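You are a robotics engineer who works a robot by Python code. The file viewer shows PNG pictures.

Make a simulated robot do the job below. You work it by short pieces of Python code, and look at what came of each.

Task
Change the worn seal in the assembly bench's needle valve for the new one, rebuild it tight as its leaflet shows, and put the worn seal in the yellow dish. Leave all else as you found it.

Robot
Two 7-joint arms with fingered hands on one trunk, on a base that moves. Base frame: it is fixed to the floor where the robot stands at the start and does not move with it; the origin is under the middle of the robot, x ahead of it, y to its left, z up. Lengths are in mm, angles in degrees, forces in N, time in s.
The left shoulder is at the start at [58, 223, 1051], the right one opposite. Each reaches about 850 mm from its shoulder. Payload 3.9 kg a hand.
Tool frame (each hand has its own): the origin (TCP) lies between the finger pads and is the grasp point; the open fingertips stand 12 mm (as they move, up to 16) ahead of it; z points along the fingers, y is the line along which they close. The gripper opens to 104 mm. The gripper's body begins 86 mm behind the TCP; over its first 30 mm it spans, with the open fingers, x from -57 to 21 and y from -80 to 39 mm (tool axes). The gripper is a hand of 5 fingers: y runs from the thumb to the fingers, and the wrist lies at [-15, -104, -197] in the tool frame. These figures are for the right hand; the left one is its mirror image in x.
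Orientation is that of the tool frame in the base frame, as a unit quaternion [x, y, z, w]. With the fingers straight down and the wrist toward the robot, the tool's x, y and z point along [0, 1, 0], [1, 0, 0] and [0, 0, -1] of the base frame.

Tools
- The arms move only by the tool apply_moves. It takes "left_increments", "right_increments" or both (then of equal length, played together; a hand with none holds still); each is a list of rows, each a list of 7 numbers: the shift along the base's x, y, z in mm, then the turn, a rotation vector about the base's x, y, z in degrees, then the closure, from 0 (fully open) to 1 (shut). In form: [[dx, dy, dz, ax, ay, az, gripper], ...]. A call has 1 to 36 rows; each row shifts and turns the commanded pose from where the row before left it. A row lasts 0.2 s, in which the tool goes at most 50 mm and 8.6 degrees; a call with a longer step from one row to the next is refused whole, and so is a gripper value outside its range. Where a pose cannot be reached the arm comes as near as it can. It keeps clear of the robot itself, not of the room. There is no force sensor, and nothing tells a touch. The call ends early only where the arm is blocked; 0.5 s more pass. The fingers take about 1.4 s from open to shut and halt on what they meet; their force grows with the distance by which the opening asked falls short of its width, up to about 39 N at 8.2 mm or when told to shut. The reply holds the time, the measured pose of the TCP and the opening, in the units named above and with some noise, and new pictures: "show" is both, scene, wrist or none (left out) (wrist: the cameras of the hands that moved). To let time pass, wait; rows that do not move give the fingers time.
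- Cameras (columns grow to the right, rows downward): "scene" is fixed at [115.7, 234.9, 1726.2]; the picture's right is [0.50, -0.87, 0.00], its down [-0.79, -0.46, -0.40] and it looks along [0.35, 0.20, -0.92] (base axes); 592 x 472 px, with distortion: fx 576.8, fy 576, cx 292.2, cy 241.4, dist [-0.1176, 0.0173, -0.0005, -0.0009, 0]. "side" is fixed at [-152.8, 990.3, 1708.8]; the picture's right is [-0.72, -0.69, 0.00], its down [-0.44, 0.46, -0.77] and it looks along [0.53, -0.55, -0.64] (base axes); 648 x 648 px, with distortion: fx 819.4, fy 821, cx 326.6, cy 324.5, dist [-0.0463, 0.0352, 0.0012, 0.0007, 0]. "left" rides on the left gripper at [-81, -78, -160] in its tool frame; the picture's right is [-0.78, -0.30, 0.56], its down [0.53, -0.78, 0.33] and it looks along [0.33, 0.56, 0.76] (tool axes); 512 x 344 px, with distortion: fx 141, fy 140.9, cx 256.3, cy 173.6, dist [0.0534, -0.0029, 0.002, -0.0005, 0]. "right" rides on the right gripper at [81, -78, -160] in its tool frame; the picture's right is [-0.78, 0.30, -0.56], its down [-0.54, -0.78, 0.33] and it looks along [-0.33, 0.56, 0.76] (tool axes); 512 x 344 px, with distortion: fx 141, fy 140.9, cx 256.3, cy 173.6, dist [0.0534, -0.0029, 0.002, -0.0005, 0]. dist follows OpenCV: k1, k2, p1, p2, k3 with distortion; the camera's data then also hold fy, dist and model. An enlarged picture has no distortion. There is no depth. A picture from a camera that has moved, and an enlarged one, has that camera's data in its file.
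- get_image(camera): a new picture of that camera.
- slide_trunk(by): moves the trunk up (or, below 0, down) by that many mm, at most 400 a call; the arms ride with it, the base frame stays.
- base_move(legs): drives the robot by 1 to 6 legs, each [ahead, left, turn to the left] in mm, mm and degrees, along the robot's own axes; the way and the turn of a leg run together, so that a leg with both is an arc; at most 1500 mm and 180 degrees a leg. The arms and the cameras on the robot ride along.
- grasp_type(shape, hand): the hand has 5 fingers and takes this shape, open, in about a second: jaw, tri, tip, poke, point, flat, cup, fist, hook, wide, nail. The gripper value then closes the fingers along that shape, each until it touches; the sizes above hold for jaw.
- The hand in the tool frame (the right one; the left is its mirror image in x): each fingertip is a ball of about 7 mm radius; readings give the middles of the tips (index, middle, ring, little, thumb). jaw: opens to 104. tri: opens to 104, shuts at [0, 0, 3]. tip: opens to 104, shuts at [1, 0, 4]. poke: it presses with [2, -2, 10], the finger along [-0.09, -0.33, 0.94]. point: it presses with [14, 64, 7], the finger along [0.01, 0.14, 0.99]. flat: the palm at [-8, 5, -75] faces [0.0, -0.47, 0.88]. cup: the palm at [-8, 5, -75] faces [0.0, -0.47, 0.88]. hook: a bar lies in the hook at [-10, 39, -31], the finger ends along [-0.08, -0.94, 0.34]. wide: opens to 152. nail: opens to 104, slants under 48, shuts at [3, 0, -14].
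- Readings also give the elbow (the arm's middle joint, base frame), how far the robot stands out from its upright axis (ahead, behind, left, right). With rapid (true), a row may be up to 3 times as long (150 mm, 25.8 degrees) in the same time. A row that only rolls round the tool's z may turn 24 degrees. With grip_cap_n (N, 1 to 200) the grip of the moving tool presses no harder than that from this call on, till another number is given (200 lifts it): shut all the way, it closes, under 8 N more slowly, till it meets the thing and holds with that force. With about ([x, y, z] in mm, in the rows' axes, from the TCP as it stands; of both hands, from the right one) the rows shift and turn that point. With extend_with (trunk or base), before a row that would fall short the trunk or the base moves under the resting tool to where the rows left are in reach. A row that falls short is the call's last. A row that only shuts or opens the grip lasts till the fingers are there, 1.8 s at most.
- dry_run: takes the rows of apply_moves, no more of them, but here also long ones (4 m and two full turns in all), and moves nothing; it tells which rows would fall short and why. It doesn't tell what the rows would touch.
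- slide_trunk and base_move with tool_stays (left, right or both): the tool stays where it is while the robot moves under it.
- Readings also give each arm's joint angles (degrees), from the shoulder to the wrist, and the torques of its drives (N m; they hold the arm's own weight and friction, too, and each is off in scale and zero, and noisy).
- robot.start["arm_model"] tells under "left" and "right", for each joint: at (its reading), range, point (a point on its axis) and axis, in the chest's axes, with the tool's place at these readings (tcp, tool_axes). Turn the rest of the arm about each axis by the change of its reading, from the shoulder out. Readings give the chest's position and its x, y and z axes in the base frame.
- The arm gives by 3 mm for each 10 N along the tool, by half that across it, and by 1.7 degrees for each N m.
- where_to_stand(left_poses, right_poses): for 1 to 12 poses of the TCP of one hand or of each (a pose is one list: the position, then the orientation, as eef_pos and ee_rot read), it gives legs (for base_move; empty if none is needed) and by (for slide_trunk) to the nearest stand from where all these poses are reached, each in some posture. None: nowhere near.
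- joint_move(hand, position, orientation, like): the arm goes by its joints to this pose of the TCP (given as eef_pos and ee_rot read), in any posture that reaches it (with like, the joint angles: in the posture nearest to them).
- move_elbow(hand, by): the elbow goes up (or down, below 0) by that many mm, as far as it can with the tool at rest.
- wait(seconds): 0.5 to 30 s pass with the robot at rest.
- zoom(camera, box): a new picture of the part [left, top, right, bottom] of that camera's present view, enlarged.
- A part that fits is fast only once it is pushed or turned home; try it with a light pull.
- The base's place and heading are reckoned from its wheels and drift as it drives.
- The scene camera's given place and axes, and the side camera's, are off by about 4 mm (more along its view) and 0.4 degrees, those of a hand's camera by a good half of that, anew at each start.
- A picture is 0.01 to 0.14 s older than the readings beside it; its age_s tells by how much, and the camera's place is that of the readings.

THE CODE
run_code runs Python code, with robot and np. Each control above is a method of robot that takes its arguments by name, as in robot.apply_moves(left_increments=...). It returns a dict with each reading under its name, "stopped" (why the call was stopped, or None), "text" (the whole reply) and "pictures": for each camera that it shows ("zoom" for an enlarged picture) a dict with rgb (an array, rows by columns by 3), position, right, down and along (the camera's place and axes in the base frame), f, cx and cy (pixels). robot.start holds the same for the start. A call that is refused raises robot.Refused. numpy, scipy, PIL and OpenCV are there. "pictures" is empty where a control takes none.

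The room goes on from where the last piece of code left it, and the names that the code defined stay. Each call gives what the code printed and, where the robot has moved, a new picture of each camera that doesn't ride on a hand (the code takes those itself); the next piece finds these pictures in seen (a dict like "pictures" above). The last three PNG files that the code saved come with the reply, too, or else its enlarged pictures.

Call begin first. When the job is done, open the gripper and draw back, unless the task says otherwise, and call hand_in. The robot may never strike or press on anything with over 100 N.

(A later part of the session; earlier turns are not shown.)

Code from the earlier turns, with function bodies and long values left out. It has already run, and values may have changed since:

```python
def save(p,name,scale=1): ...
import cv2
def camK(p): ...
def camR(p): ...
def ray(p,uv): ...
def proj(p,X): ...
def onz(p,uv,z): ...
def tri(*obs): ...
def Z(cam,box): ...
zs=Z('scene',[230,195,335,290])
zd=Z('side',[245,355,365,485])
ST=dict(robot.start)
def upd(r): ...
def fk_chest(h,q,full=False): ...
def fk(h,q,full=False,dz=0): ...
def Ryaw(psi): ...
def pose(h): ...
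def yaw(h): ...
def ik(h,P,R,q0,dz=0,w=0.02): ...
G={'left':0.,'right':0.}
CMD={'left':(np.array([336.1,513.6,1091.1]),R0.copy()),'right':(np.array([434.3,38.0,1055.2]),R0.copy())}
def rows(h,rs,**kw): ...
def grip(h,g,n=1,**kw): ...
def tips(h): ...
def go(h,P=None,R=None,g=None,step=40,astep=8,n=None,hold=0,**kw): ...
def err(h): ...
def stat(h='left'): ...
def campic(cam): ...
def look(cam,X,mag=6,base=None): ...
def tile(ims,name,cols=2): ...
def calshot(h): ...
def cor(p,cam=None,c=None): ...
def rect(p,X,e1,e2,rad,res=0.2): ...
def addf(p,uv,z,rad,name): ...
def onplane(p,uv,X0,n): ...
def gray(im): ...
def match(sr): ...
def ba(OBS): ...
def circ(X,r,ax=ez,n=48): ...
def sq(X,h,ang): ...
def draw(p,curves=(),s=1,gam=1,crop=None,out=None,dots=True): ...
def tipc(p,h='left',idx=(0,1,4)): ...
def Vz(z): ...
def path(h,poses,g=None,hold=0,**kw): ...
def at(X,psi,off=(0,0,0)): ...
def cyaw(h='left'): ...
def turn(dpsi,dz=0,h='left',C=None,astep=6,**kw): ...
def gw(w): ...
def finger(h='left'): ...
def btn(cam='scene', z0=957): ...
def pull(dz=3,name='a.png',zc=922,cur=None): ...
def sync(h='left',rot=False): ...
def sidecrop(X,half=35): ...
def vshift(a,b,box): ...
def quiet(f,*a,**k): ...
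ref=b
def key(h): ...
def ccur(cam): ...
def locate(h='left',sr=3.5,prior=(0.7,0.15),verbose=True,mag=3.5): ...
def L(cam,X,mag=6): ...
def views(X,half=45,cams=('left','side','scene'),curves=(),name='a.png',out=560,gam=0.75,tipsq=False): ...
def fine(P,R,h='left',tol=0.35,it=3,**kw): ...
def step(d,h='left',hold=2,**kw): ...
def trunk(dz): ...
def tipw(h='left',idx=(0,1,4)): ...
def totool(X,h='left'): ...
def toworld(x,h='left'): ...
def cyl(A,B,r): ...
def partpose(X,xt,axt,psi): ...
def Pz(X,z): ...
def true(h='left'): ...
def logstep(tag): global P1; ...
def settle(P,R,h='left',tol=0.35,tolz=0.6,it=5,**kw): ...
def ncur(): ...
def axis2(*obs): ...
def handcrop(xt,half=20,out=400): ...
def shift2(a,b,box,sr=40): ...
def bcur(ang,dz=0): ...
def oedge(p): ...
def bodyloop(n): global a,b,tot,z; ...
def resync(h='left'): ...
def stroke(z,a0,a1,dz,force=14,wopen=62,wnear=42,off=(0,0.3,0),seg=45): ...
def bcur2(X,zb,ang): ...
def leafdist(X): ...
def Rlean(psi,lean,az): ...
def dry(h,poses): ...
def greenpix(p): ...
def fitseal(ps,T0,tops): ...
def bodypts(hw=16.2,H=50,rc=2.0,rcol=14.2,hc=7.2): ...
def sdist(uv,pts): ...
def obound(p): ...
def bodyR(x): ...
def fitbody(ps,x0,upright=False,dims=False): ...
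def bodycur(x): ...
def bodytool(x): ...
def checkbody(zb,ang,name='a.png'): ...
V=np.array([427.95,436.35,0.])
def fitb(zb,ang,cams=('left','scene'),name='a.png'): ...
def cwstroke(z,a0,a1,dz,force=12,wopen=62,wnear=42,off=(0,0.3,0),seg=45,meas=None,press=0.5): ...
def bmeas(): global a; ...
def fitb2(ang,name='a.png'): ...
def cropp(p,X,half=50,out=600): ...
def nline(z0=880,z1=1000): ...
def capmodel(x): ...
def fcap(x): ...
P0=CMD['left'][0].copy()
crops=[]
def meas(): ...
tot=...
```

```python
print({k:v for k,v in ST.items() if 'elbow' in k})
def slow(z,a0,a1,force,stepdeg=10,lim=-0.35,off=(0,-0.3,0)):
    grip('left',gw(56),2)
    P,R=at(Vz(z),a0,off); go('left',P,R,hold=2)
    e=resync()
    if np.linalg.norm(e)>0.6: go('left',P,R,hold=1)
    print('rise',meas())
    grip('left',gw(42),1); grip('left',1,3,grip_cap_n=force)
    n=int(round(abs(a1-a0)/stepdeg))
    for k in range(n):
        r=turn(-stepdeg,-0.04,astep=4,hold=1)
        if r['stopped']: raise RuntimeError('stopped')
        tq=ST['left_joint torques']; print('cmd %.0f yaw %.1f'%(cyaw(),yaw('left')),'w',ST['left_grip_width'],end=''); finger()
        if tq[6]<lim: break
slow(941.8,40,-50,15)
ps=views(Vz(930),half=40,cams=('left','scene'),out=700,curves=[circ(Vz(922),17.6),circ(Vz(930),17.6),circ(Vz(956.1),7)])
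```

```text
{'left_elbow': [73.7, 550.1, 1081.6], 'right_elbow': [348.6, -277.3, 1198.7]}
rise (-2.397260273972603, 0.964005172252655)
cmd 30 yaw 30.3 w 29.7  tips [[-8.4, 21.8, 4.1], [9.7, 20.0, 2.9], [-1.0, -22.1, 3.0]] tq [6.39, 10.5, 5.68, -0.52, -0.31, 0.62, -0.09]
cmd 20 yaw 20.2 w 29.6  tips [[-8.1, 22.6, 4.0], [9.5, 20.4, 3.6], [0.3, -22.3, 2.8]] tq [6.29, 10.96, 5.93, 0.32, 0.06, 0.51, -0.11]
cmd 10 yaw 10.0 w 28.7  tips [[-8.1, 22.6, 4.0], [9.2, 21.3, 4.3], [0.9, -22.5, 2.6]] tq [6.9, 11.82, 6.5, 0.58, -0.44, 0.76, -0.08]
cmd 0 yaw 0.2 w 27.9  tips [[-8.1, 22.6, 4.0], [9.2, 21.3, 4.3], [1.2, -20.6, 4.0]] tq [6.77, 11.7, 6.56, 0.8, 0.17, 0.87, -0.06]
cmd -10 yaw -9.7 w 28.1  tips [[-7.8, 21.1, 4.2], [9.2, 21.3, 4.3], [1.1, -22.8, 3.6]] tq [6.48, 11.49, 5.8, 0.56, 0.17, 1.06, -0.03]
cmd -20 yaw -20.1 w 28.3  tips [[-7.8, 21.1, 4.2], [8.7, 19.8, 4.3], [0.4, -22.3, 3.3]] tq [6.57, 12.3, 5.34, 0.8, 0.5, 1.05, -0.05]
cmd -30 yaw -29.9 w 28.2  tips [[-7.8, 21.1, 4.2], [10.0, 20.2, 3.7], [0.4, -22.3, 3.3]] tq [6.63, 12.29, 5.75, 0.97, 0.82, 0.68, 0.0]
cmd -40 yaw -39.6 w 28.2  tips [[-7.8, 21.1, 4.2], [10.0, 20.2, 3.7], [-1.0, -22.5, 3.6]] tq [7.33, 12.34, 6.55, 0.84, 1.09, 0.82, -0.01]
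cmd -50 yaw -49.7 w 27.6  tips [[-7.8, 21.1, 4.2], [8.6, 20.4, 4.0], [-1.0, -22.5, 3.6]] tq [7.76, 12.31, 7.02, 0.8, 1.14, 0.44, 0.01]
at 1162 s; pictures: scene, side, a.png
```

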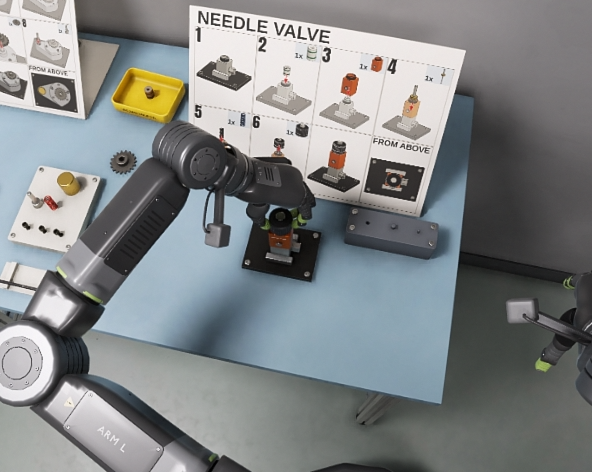

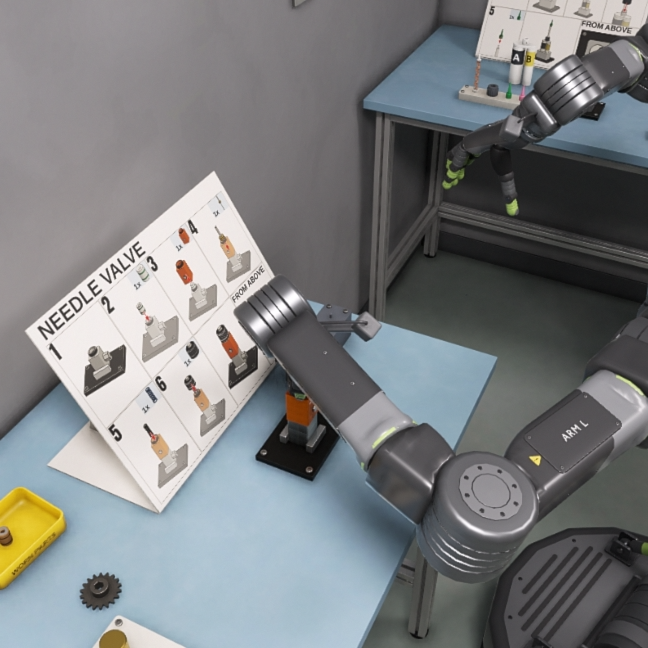

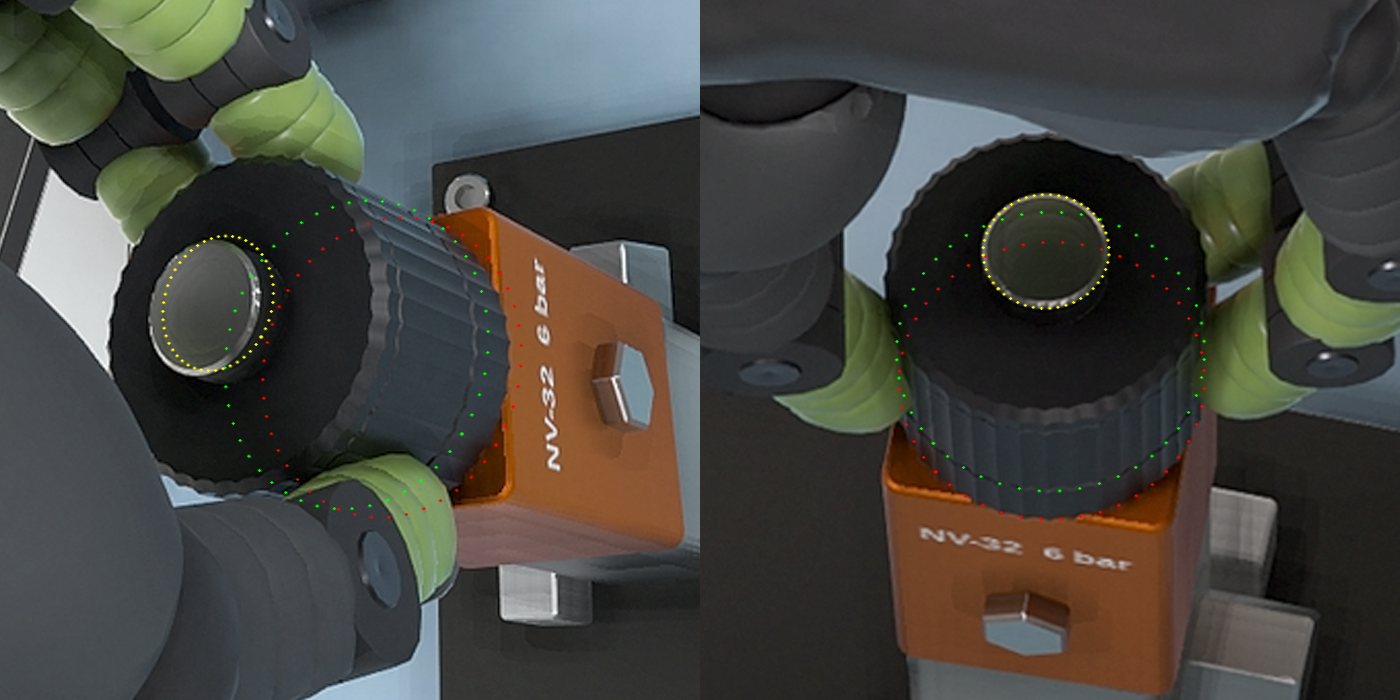

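```python
slow(941.5,40,-20,20,stepdeg=6,lim=-0.42)
locate()
ps=views(Vz(930),half=40,cams=('left','side'),out=700,curves=[circ(Vz(922),17.6),circ(Vz(930),17.6),circ(Vz(956.1),7)])
```

```text
rise (-2.568493150684932, 0.9680414795875549)
cmd 34 yaw 34.2 w 26.3  tips [[-8.5, 19.2, 4.4], [9.0, 20.4, 3.4], [-3.0, -22.0, 2.9]] tq [7.45, 11.15, 6.87, -1.7, -1.38, 0.32, -0.13]
cmd 28 yaw 28.2 w 26.2  tips [[-8.5, 19.2, 4.4], [9.0, 20.4, 3.4], [-3.0, -22.0, 2.9]] tq [6.51, 11.21, 6.11, -1.34, -1.03, 0.4, -0.26]
cmd 22 yaw 22.3 w 26.2  tips [[-8.5, 19.2, 4.4], [9.0, 20.4, 3.4], [-2.0, -21.8, 2.8]] tq [6.69, 11.28, 6.2, -1.39, -0.94, 0.25, -0.33]
cmd 16 yaw 16.7 w 26.3  tips [[-8.5, 19.2, 4.4], [9.0, 20.4, 3.4], [-0.9, -22.1, 2.6]] tq [7.09, 11.45, 6.56, -0.4, -0.56, 0.75, -0.24]
cmd 10 yaw 10.9 w 25.8  tips [[-8.1, 20.9, 4.4], [8.9, 19.7, 2.9], [-0.1, -22.2, 2.7]] tq [7.04, 11.43, 6.53, 0.98, 0.3, 1.4, -0.26]
cmd 4 yaw 4.8 w 25.9  tips [[-8.1, 20.9, 4.4], [10.6, 18.2, 2.5], [-1.2, -21.7, 3.3]] tq [6.99, 11.37, 6.08, 2.08, 1.06, 1.47, -0.22]
cmd -2 yaw -1.0 w 25.8  tips [[-9.5, 21.3, 4.4], [10.6, 18.2, 2.5], [-1.2, -21.7, 3.3]] tq [6.24, 11.42, 5.81, 1.65, 0.52, 1.4, -0.26]
cmd -8 yaw -6.8 w 26.1  tips [[-9.5, 21.3, 4.4], [10.9, 18.5, 3.1], [-1.2, -21.7, 3.3]] tq [6.72, 12.03, 6.37, 2.52, 1.08, 1.88, -0.22]
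cmd -14 yaw -13.3 w 21.5  tips [[-10.0, 19.7, 4.7], [8.1, 14.7, 2.0], [13.7, -12.8, -1.4]] tq [6.49, 12.07, 5.15, 6.0, 3.78, 0.26, 0.38]
cmd -20 yaw -19.5 w 22.1  tips [[-7.6, 19.1, 3.9], [10.4, 15.3, 1.9], [12.8, -13.2, 0.0]] tq [6.44, 11.88, 4.79, 5.68, 4.24, 0.37, 0.39]
locate left 23 marks, med 0.05 true [431.47 442.04 940.84] reading [431.1 442.4 941.7] true-cmd [ 3.24  5.79 -0.26] [ 0.23 -0.45  0.59]
at 1179 s; pictures: scene, side, a.png
```

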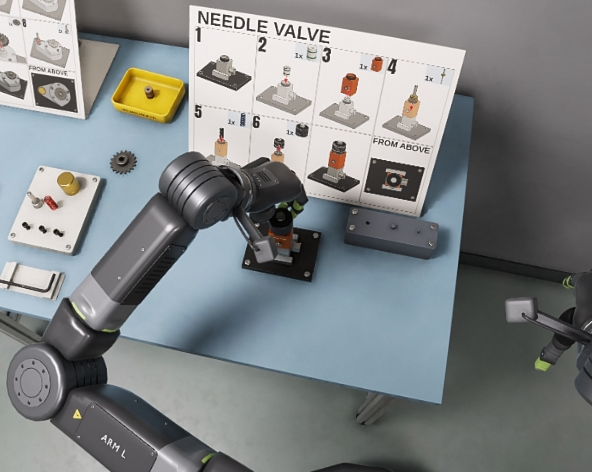

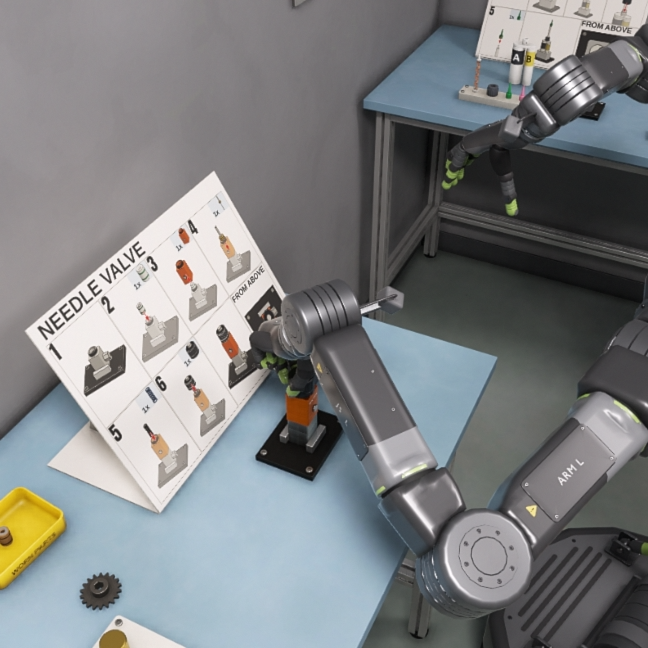

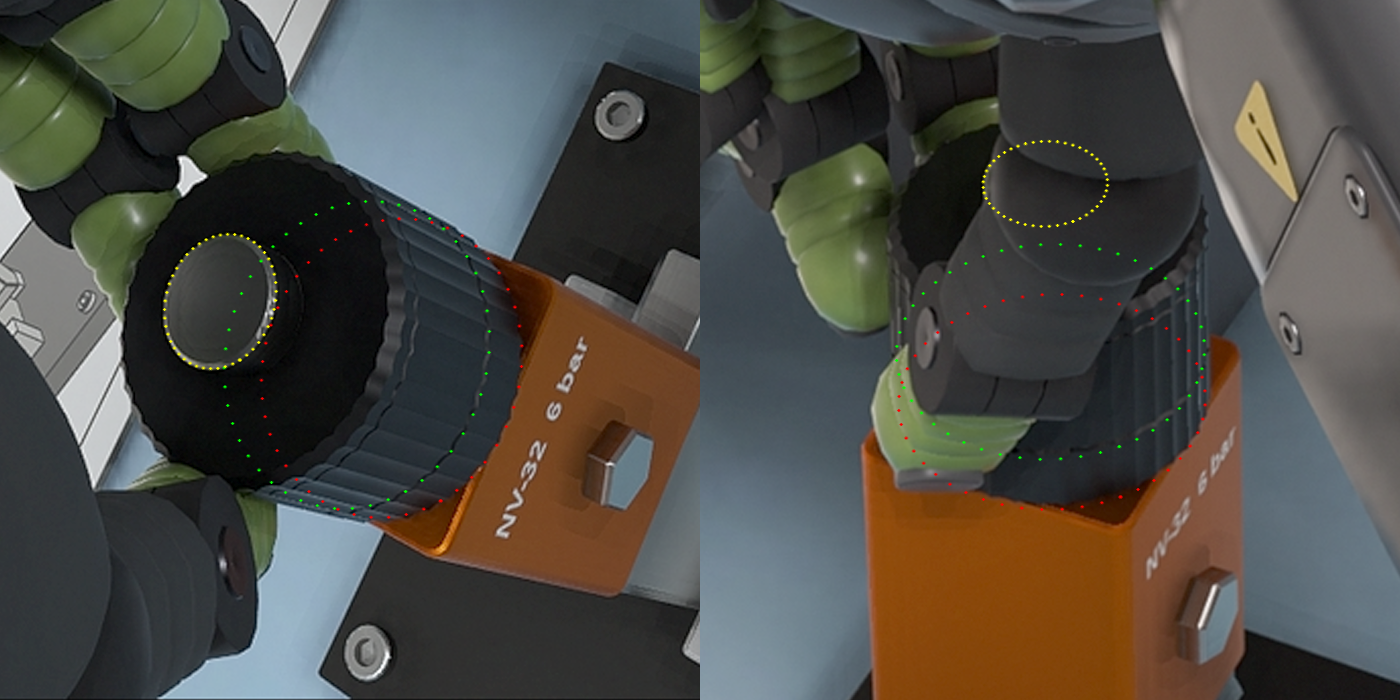

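```python
grip('left',gw(58),3)
resync(); P,R=at(Vz(942),40,(0,-0.3,0)); go('left',P,R,hold=2); print(resync()); go('left',P,R,hold=1)
stat(); finger()
print('rise',meas()); 
cA=crops[-1]
x=fitb2(20.6,name='b.png'); print(x)
tile(crops[-3:],'c.png',3)
```

```text
[ 0.63  0.47 -0.04]
left P [427.2 436.8 940.9] yaw 40.2 err [-0.98  0.26 -1.1 ] [ 0.11 -0.3   0.2 ] w 59.1 q [ -3.  99.  23. 124.  67. -86.  78.]
  tips [[-8.4, 37.5, 3.8], [9.7, 37.0, 3.8], [-0.4, -36.8, 2.9]] tq [7.24, 10.58, 5.84, -1.12, -0.91, 0.08, -0.13]
rise (-2.73972602739726, 0.9086113572120667)
fit [427.9  436.48 872.66  20.42  -0.29  -0.14] inliers 0.46
[427.9  436.48 872.66  20.42  -0.29  -0.14]
at 1184 s; pictures: scene, side, b.png, c.png
```

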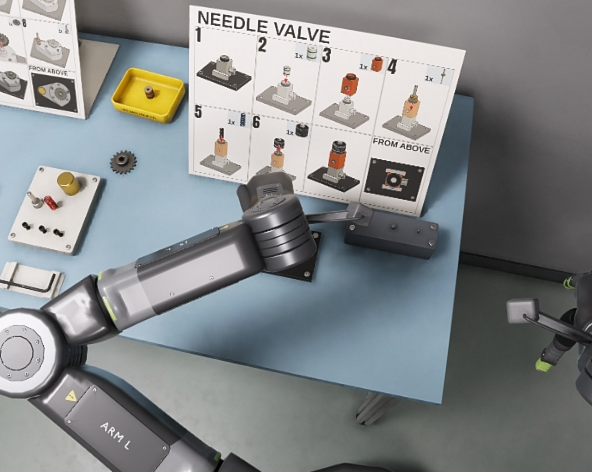

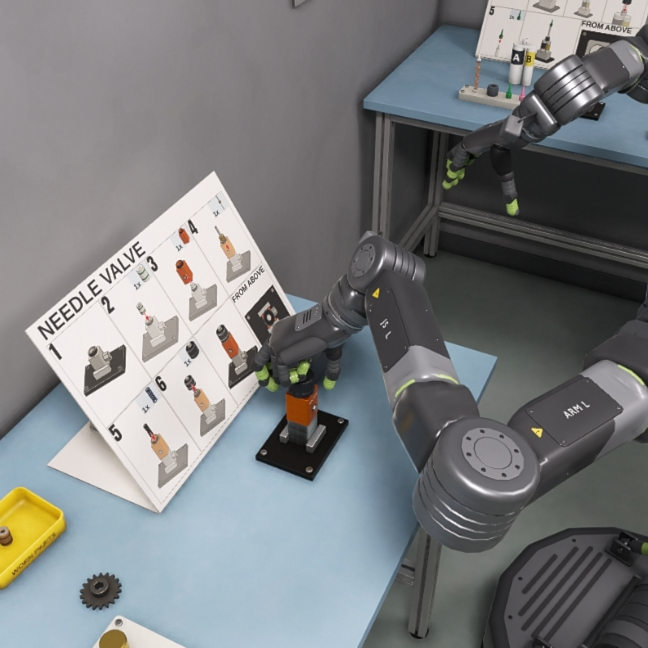

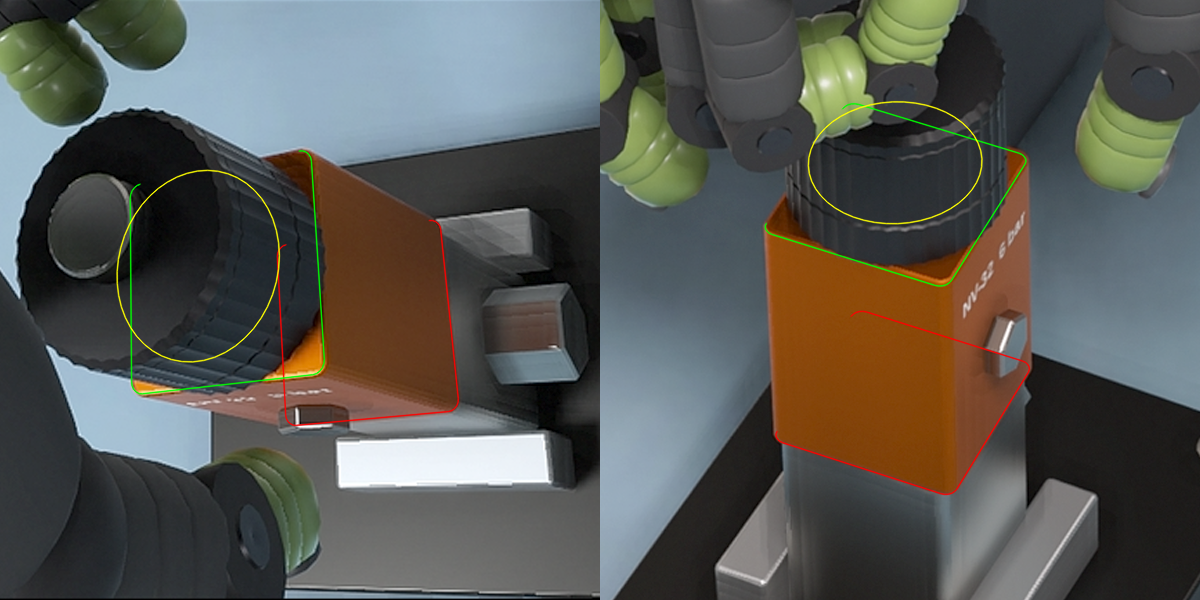

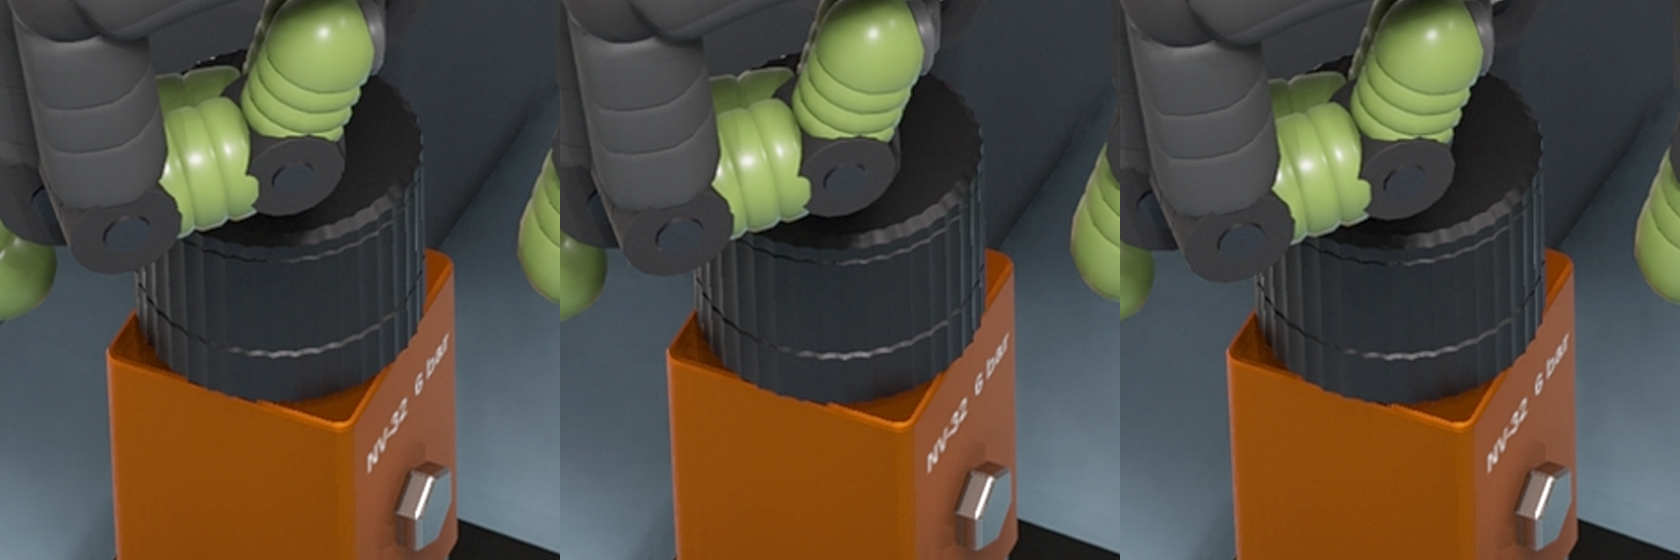

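```python
def unwrap(p,z0=923.5,z1=943,r=17.5,da=0.25):
    c=p['position']; a0=np.degrees(np.arctan2(c[1]-V[1],c[0]-V[0]))
    A=np.radians(a0+np.arange(-70,70,da)); Z=np.arange(z1,z0,-0.1)
    X=np.stack([V[0]+r*np.cos(A)[None,:]+0*Z[:,None],V[1]+r*np.sin(A)[None,:]+0*Z[:,None],Z[:,None]+0*A[None,:]],-1)
    uv=proj(p,X.reshape(-1,3)).reshape(len(Z),len(A),2).astype(np.float32)
    return cv2.remap(np.ascontiguousarray(p['rgb']),uv[...,0],uv[...,1],cv2.INTER_LINEAR)
from PIL import Image
U=[unwrap(cA)]
grip('left',gw(42),1); grip('left',1,3,grip_cap_n=26); finger()
U.append(unwrap(sidecrop(Vz(927))))
for k in range(6):
    r=turn(-3,0,astep=3,hold=1); print('cmd %.0f yaw %.1f'%(cyaw(),yaw('left')),'w',ST['left_grip_width'],end=''); finger()
    U.append(unwrap(sidecrop(Vz(927))))
    if ST['left_joint torques'][6]<-0.55 or abs(tips('left')[4][0])>6: break
grip('left',gw(58),3); U.append(unwrap(sidecrop(Vz(927))))
im=np.concatenate([u[60:160] for u in U],0); im=np.clip(im.astype(float)*2.2,0,255).astype(np.uint8)
Image.fromarray(im).resize((im.shape[1]*2,im.shape[0])).save('u.png')
```

```text
tips [[-9.5, 21.6, 4.1], [8.7, 19.7, 3.7], [-0.2, -21.8, 2.0]] tq [6.51, 11.58, 6.33, -1.75, -1.01, 0.3, -0.03]
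cmd 37 yaw 37.3 w 25.1  tips [[-9.5, 21.6, 4.1], [8.3, 20.3, 4.1], [-1.4, -20.7, 2.9]] tq [7.91, 11.04, 6.94, -1.18, -1.05, 0.87, -0.03]
cmd 34 yaw 34.7 w 24.6  tips [[-9.5, 21.6, 4.1], [8.3, 20.3, 4.1], [-2.9, -21.7, 3.1]] tq [7.51, 11.38, 6.92, -0.84, -0.82, 1.04, -0.15]
cmd 31 yaw 31.7 w 24.3  tips [[-9.5, 21.6, 4.1], [8.2, 20.0, 4.2], [-4.0, -21.3, 3.2]] tq [7.24, 11.86, 6.92, -0.56, -0.65, 1.57, -0.17]
cmd 28 yaw 28.9 w 25.4  tips [[-7.6, 20.5, 3.6], [8.2, 20.0, 4.2], [-4.0, -21.3, 3.2]] tq [7.58, 11.37, 7.1, -0.32, -0.4, 1.31, -0.19]
cmd 25 yaw 25.6 w 24.7  tips [[-8.1, 21.6, 2.0], [7.6, 20.4, 3.6], [-4.0, -21.3, 3.2]] tq [6.66, 12.24, 6.64, -0.78, -0.83, 1.09, -0.25]
cmd 22 yaw 22.8 w 24.6  tips [[-7.3, 20.0, 3.0], [7.6, 20.4, 3.6], [-4.0, -21.3, 3.2]] tq [7.01, 12.24, 6.72, -0.92, -0.88, 0.83, -0.44]
at 1193 s; pictures: scene, side, u.png
```

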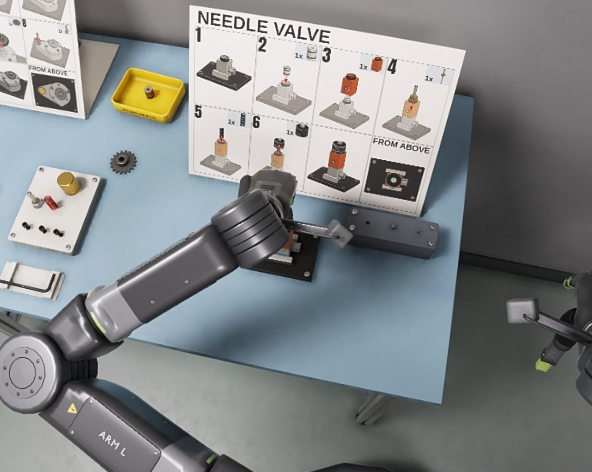

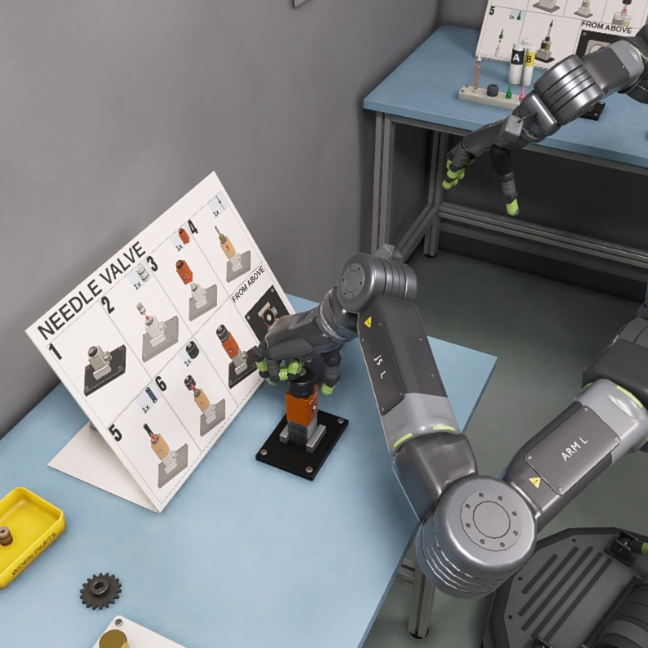

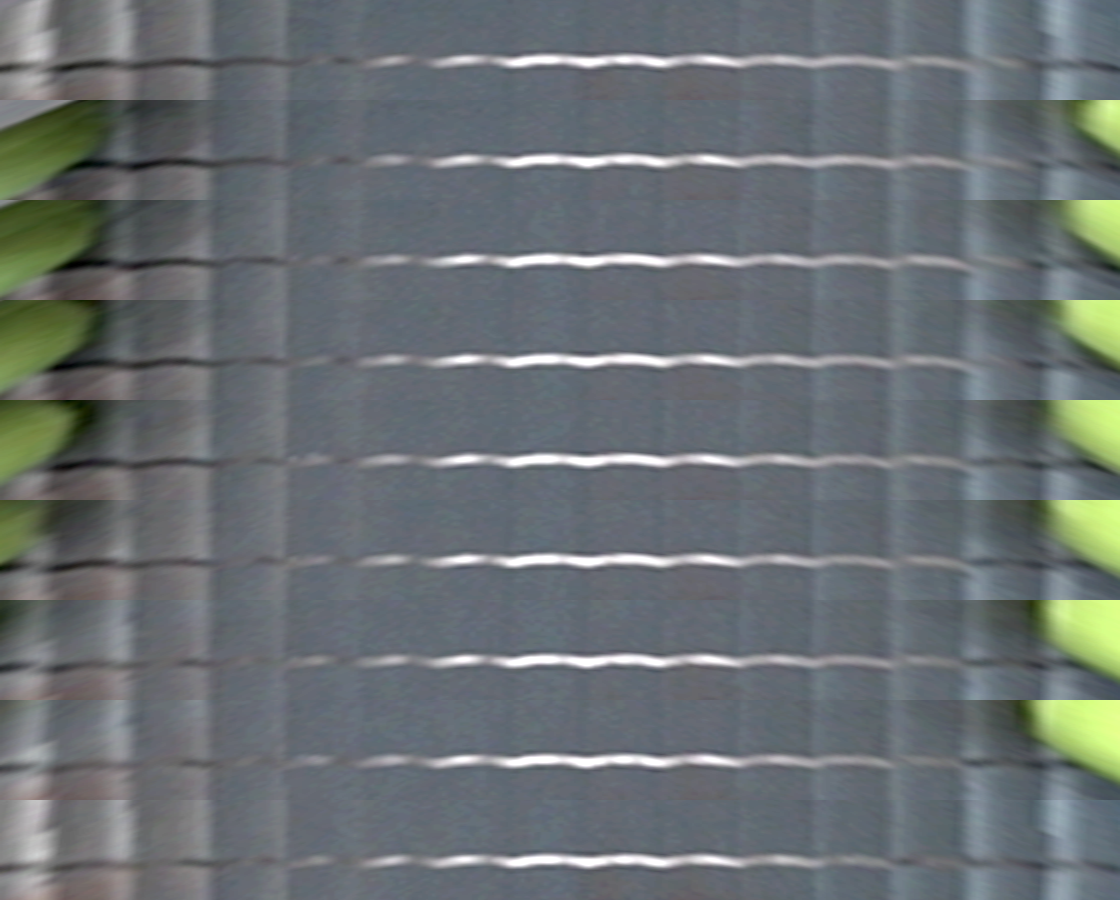

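```python
resync()
P,R=at(Vz(1010),22,(0,0,0)); go('left',P,R,step=15,hold=1)
grip('left',0,2,grip_cap_n=200); G['left']=0
go('left',[400,470,1060],10,step=25)
go('left',[336,513,1091],0,step=25,hold=2)
stat()
print(robot.start['text'][:1500])
```

```text
left P [ 335.3  512.1 1090.5] yaw 0.0 err [-0.7 -0.9 -0.5] [-0.24 -0.57  0.  ] w 103.8 q [  27.   82.   43.  104.   88. -113.    9.]
clock: 0.0
left_eef_pos: [336.1, 513.6, 1091.1]
left_ee_rot: [0.707, 0.707, -0.001, 0.0]
left_grip_width: 103.7
left_shape: jaw
left_fingertips: [[-5.7, 57.5, 2.6], [11.4, 58.9, 4.1], [28.8, 61.1, 0.5], [43.5, 56.1, -18.7], [-0.6, -59.1, 2.3]]
left_joint angles: [67.0, 110.5, -22.5, 103.3, 108.4, -84.9, 5.0]
left_joint torques: [2.14, 7.15, 5.76, -1.94, -0.14, 0.77, -0.07]
left_elbow: [-23.3, 534.1, 1123.9]
right_eef_pos: [434.3, 38.0, 1055.2]
right_ee_rot: [0.707, 0.708, -0.001, 0.0]
right_grip_width: 103.4
right_shape: jaw
right_fingertips: [[7.0, 57.7, 2.4], [-11.2, 59.2, 3.8], [-27.8, 59.2, 0.3], [-43.5, 57.2, -18.7], [0.1, -59.0, 1.7]]
right_joint angles: [129.6, 13.6, -83.0, 104.7, -95.2, 96.8, -89.6]
right_joint torques: [13.23, 0.39, 5.11, -2.43, -0.65, -0.04, 0.02]
right_elbow: [335.7, -283.1, 1213.9]
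trunk travel left (down, up): [-175.0, 216.0]
robot x, y, heading: [1.2, 0.6, -0.1]
stands out: [511.0, 424.0, 600.0, 334.0]
chest position: [19.3, 2.0, 1056.4]
chest axes: [[0.9859, -0.0004, -0.1671], [0.0, 1.0, -0.0023], [0.1671, 0.0022, 0.9859]]
at 1198 s; pictures: scene, side, 3630_zoom.png, 3631_zoom.png, 3632_zoom.png
```

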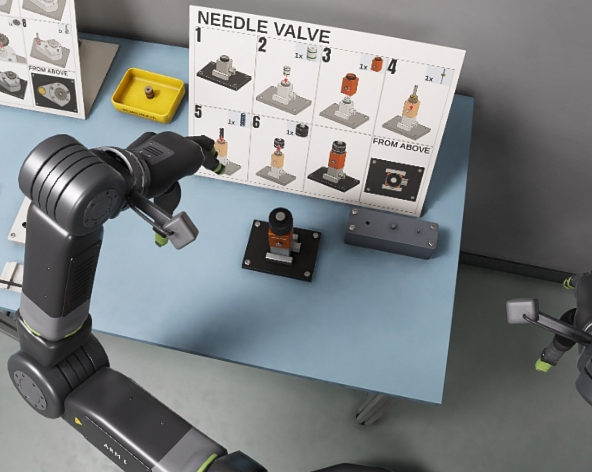

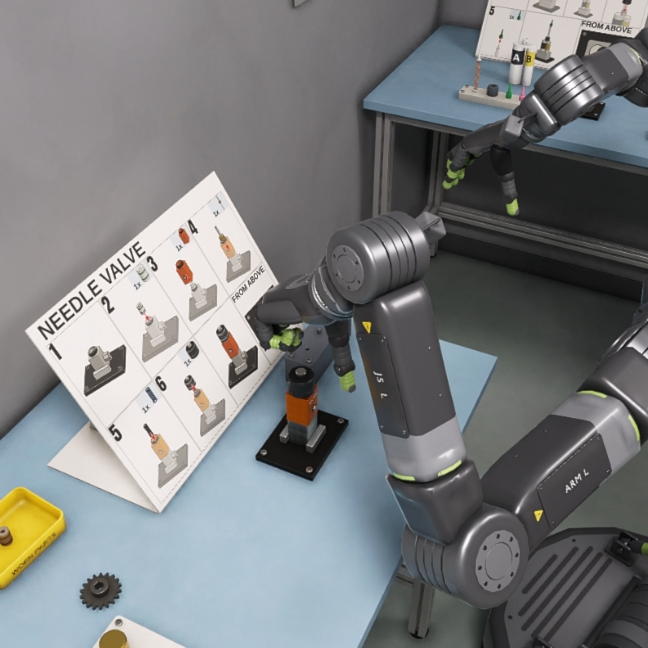

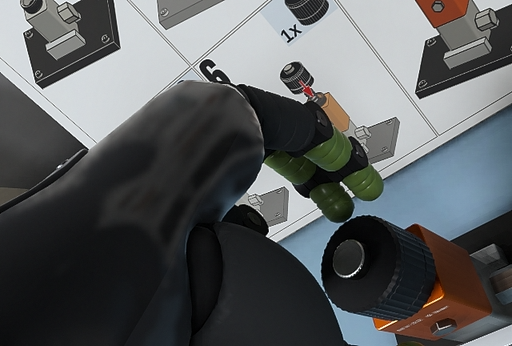

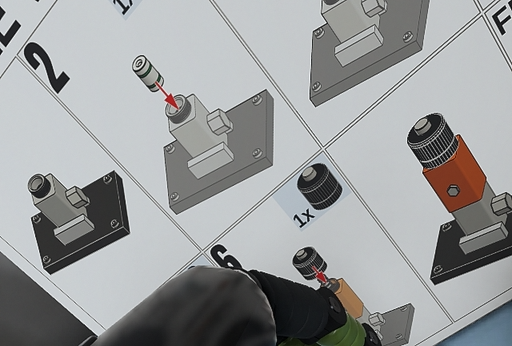

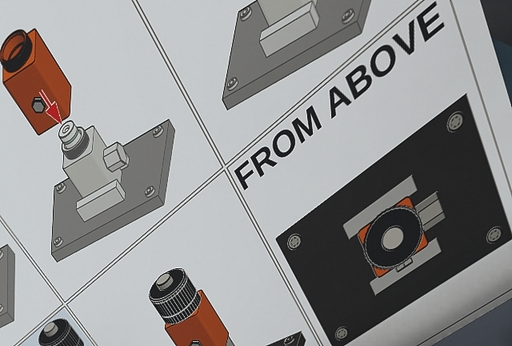

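```python
cur=[circ(Vz(956.1),6.5),circ(Vz(922),17.5)]
out=[]
for z0,c in ((zs,None),(zd,None)):
    out.append(draw(cor(z0),cur,crop=(Vz(905),65),out=600,gam=0.75))
now=views(Vz(905),half=65,cams=('scene','side'),curves=cur,out=600,name='a.png')
tile(out+now,'a.png',2)
sp=robot.start['pictures']; print(sp.keys())
a=robot.get_image(camera='scene')['pictures']['scene']['rgb']; b=robot.get_image(camera='side')['pictures']['side']['rgb']
Image.fromarray(np.concatenate([sp['scene']['rgb'],a],1)).resize((1776,708)).save('s1.png')
Image.fromarray(np.concatenate([sp['side']['rgb'],b],1)).save('s2.png')
```

```text
dict_keys(['scene', 'right', 'left', 'side'])
at 1198 s; pictures: a.png, s1.png, s2.png
```

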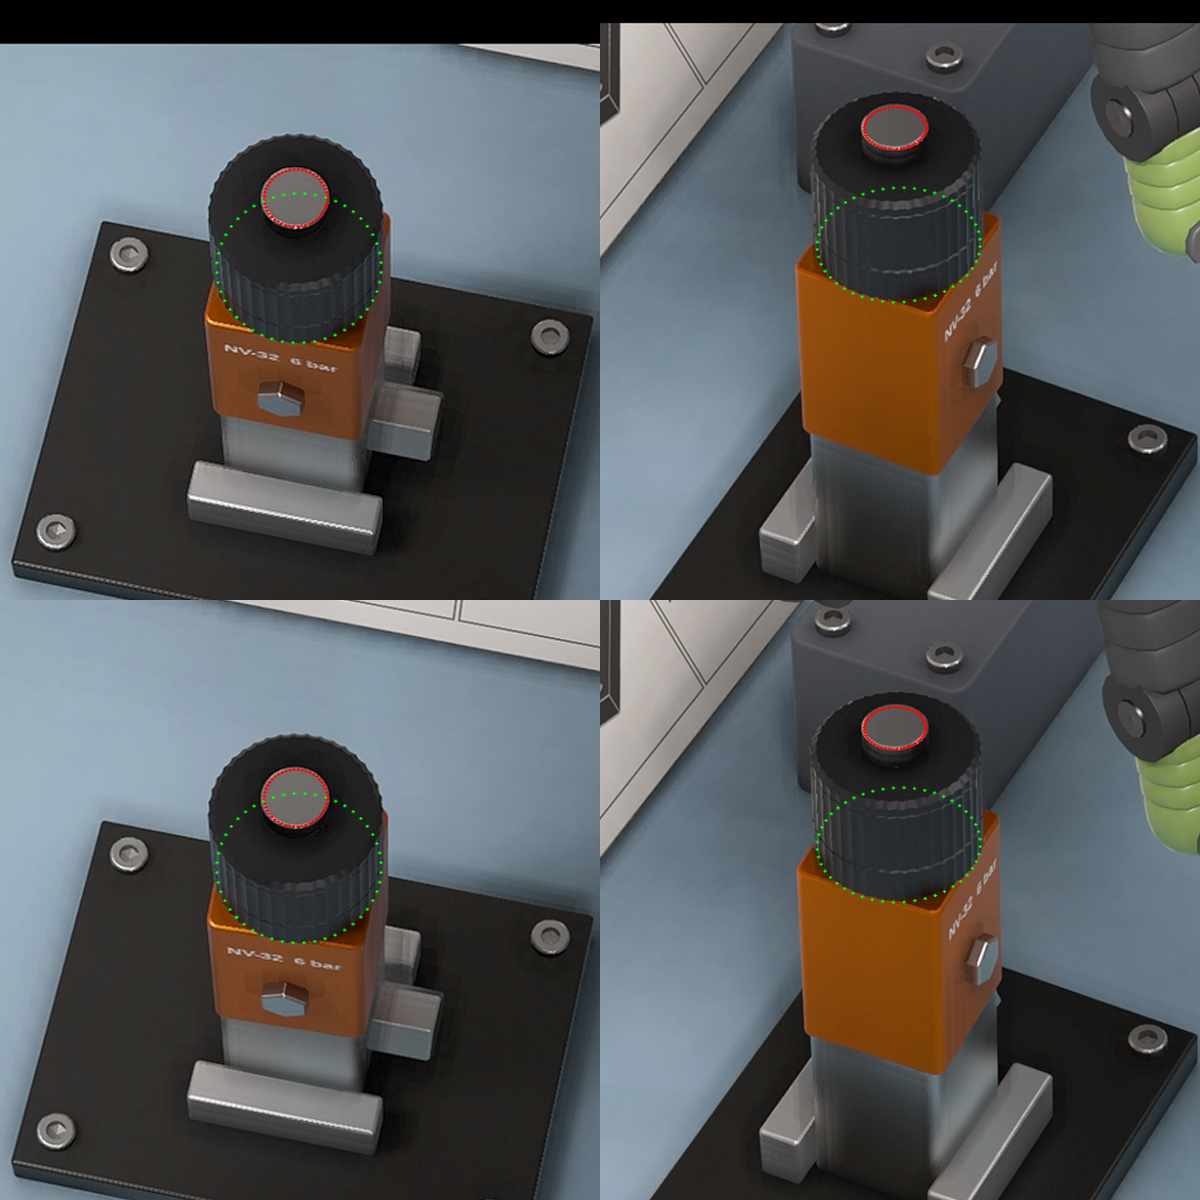

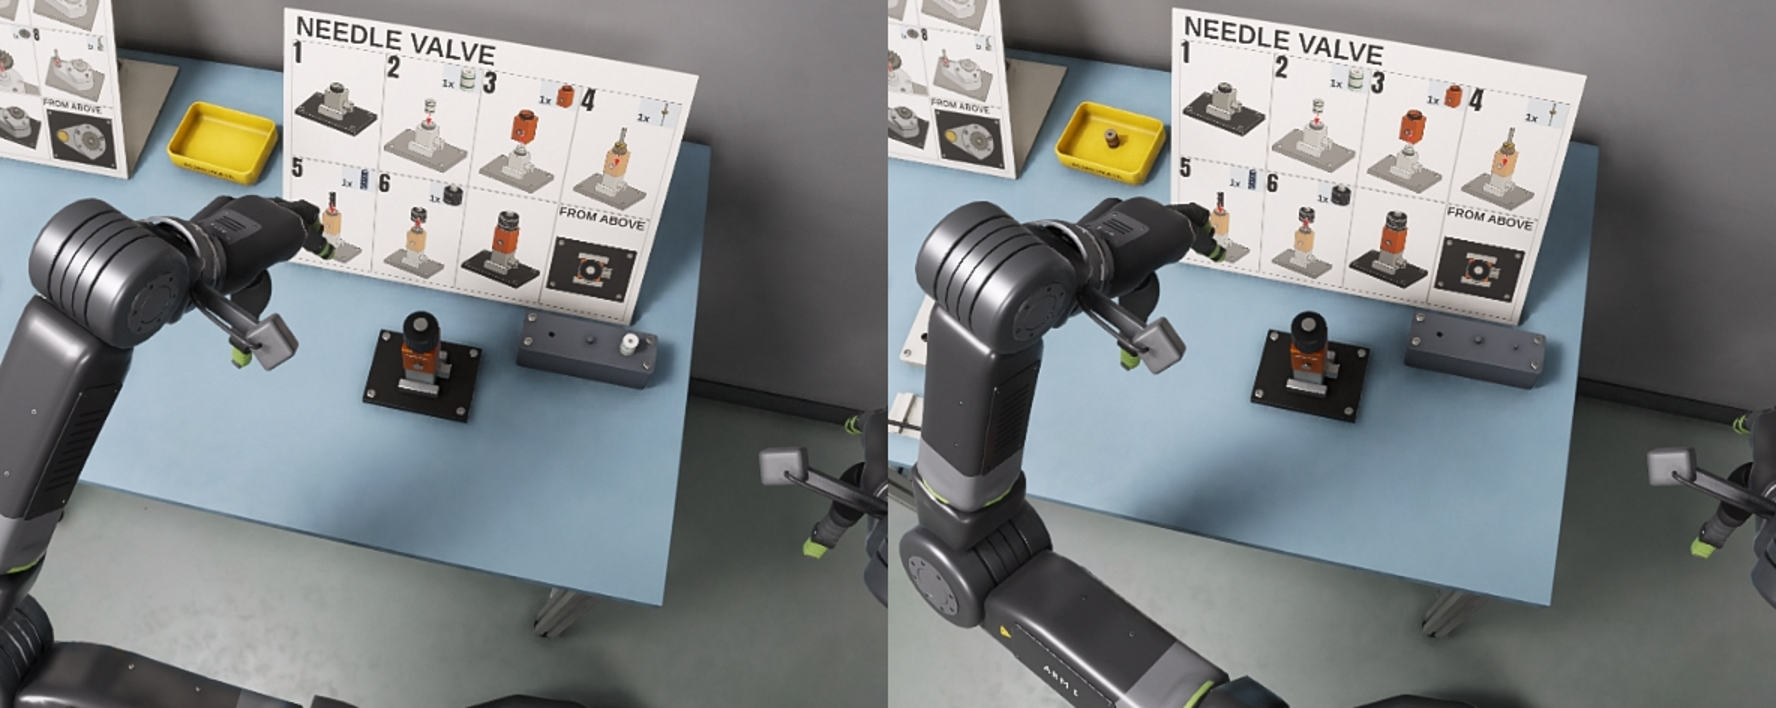

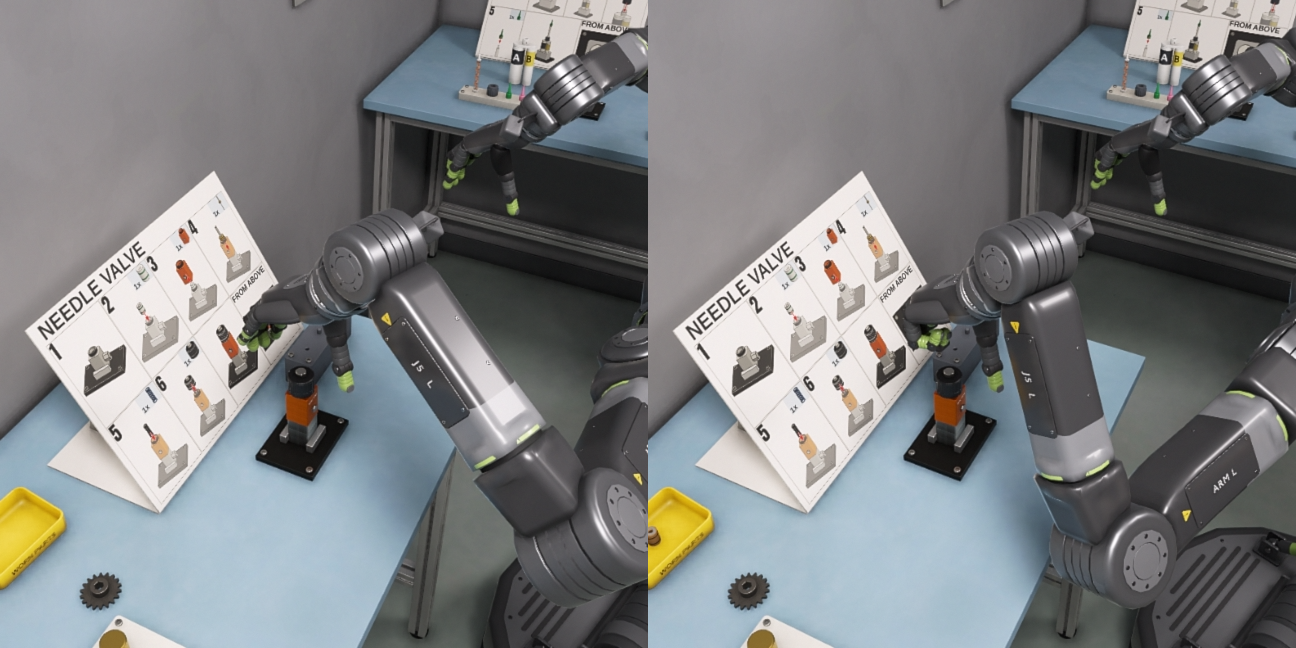

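```python
robot.wait(seconds=3)
z1=robot.zoom(camera='scene',box=[100,55,200,135])['pictures']['zoom']['rgb']
z2=robot.zoom(camera='scene',box=[230,180,450,300])['pictures']['zoom']['rgb']
Image.fromarray(z1).save('d1.png'); Image.fromarray(z2).save('d2.png')
```

```text
at 1201 s; pictures: scene, side, d1.png, d2.png
```

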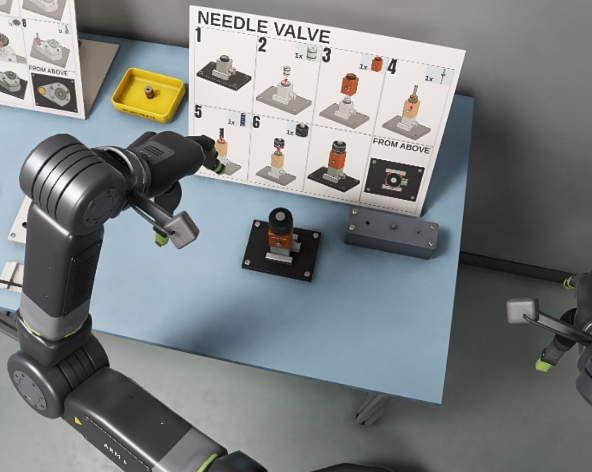

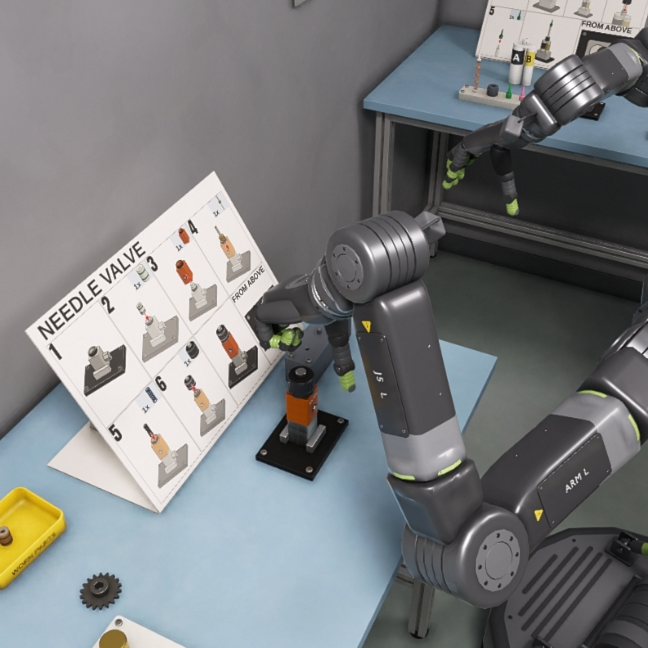

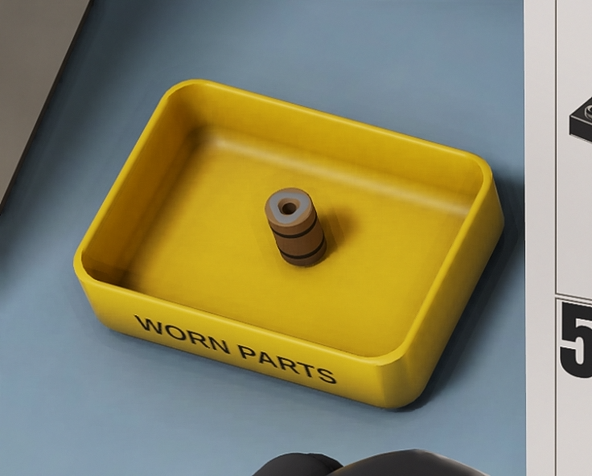

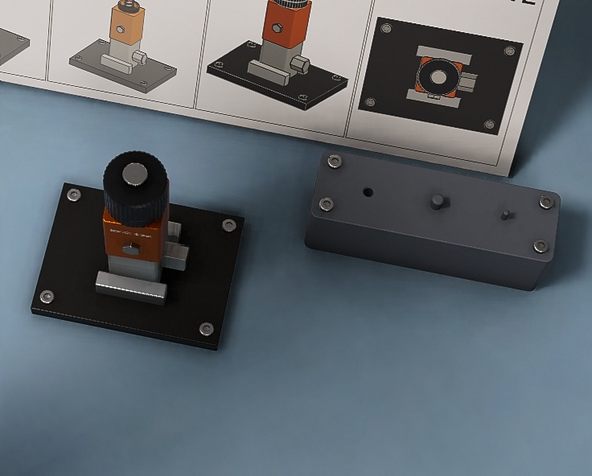

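Request:
hand_in()

```text
Handed in.
```

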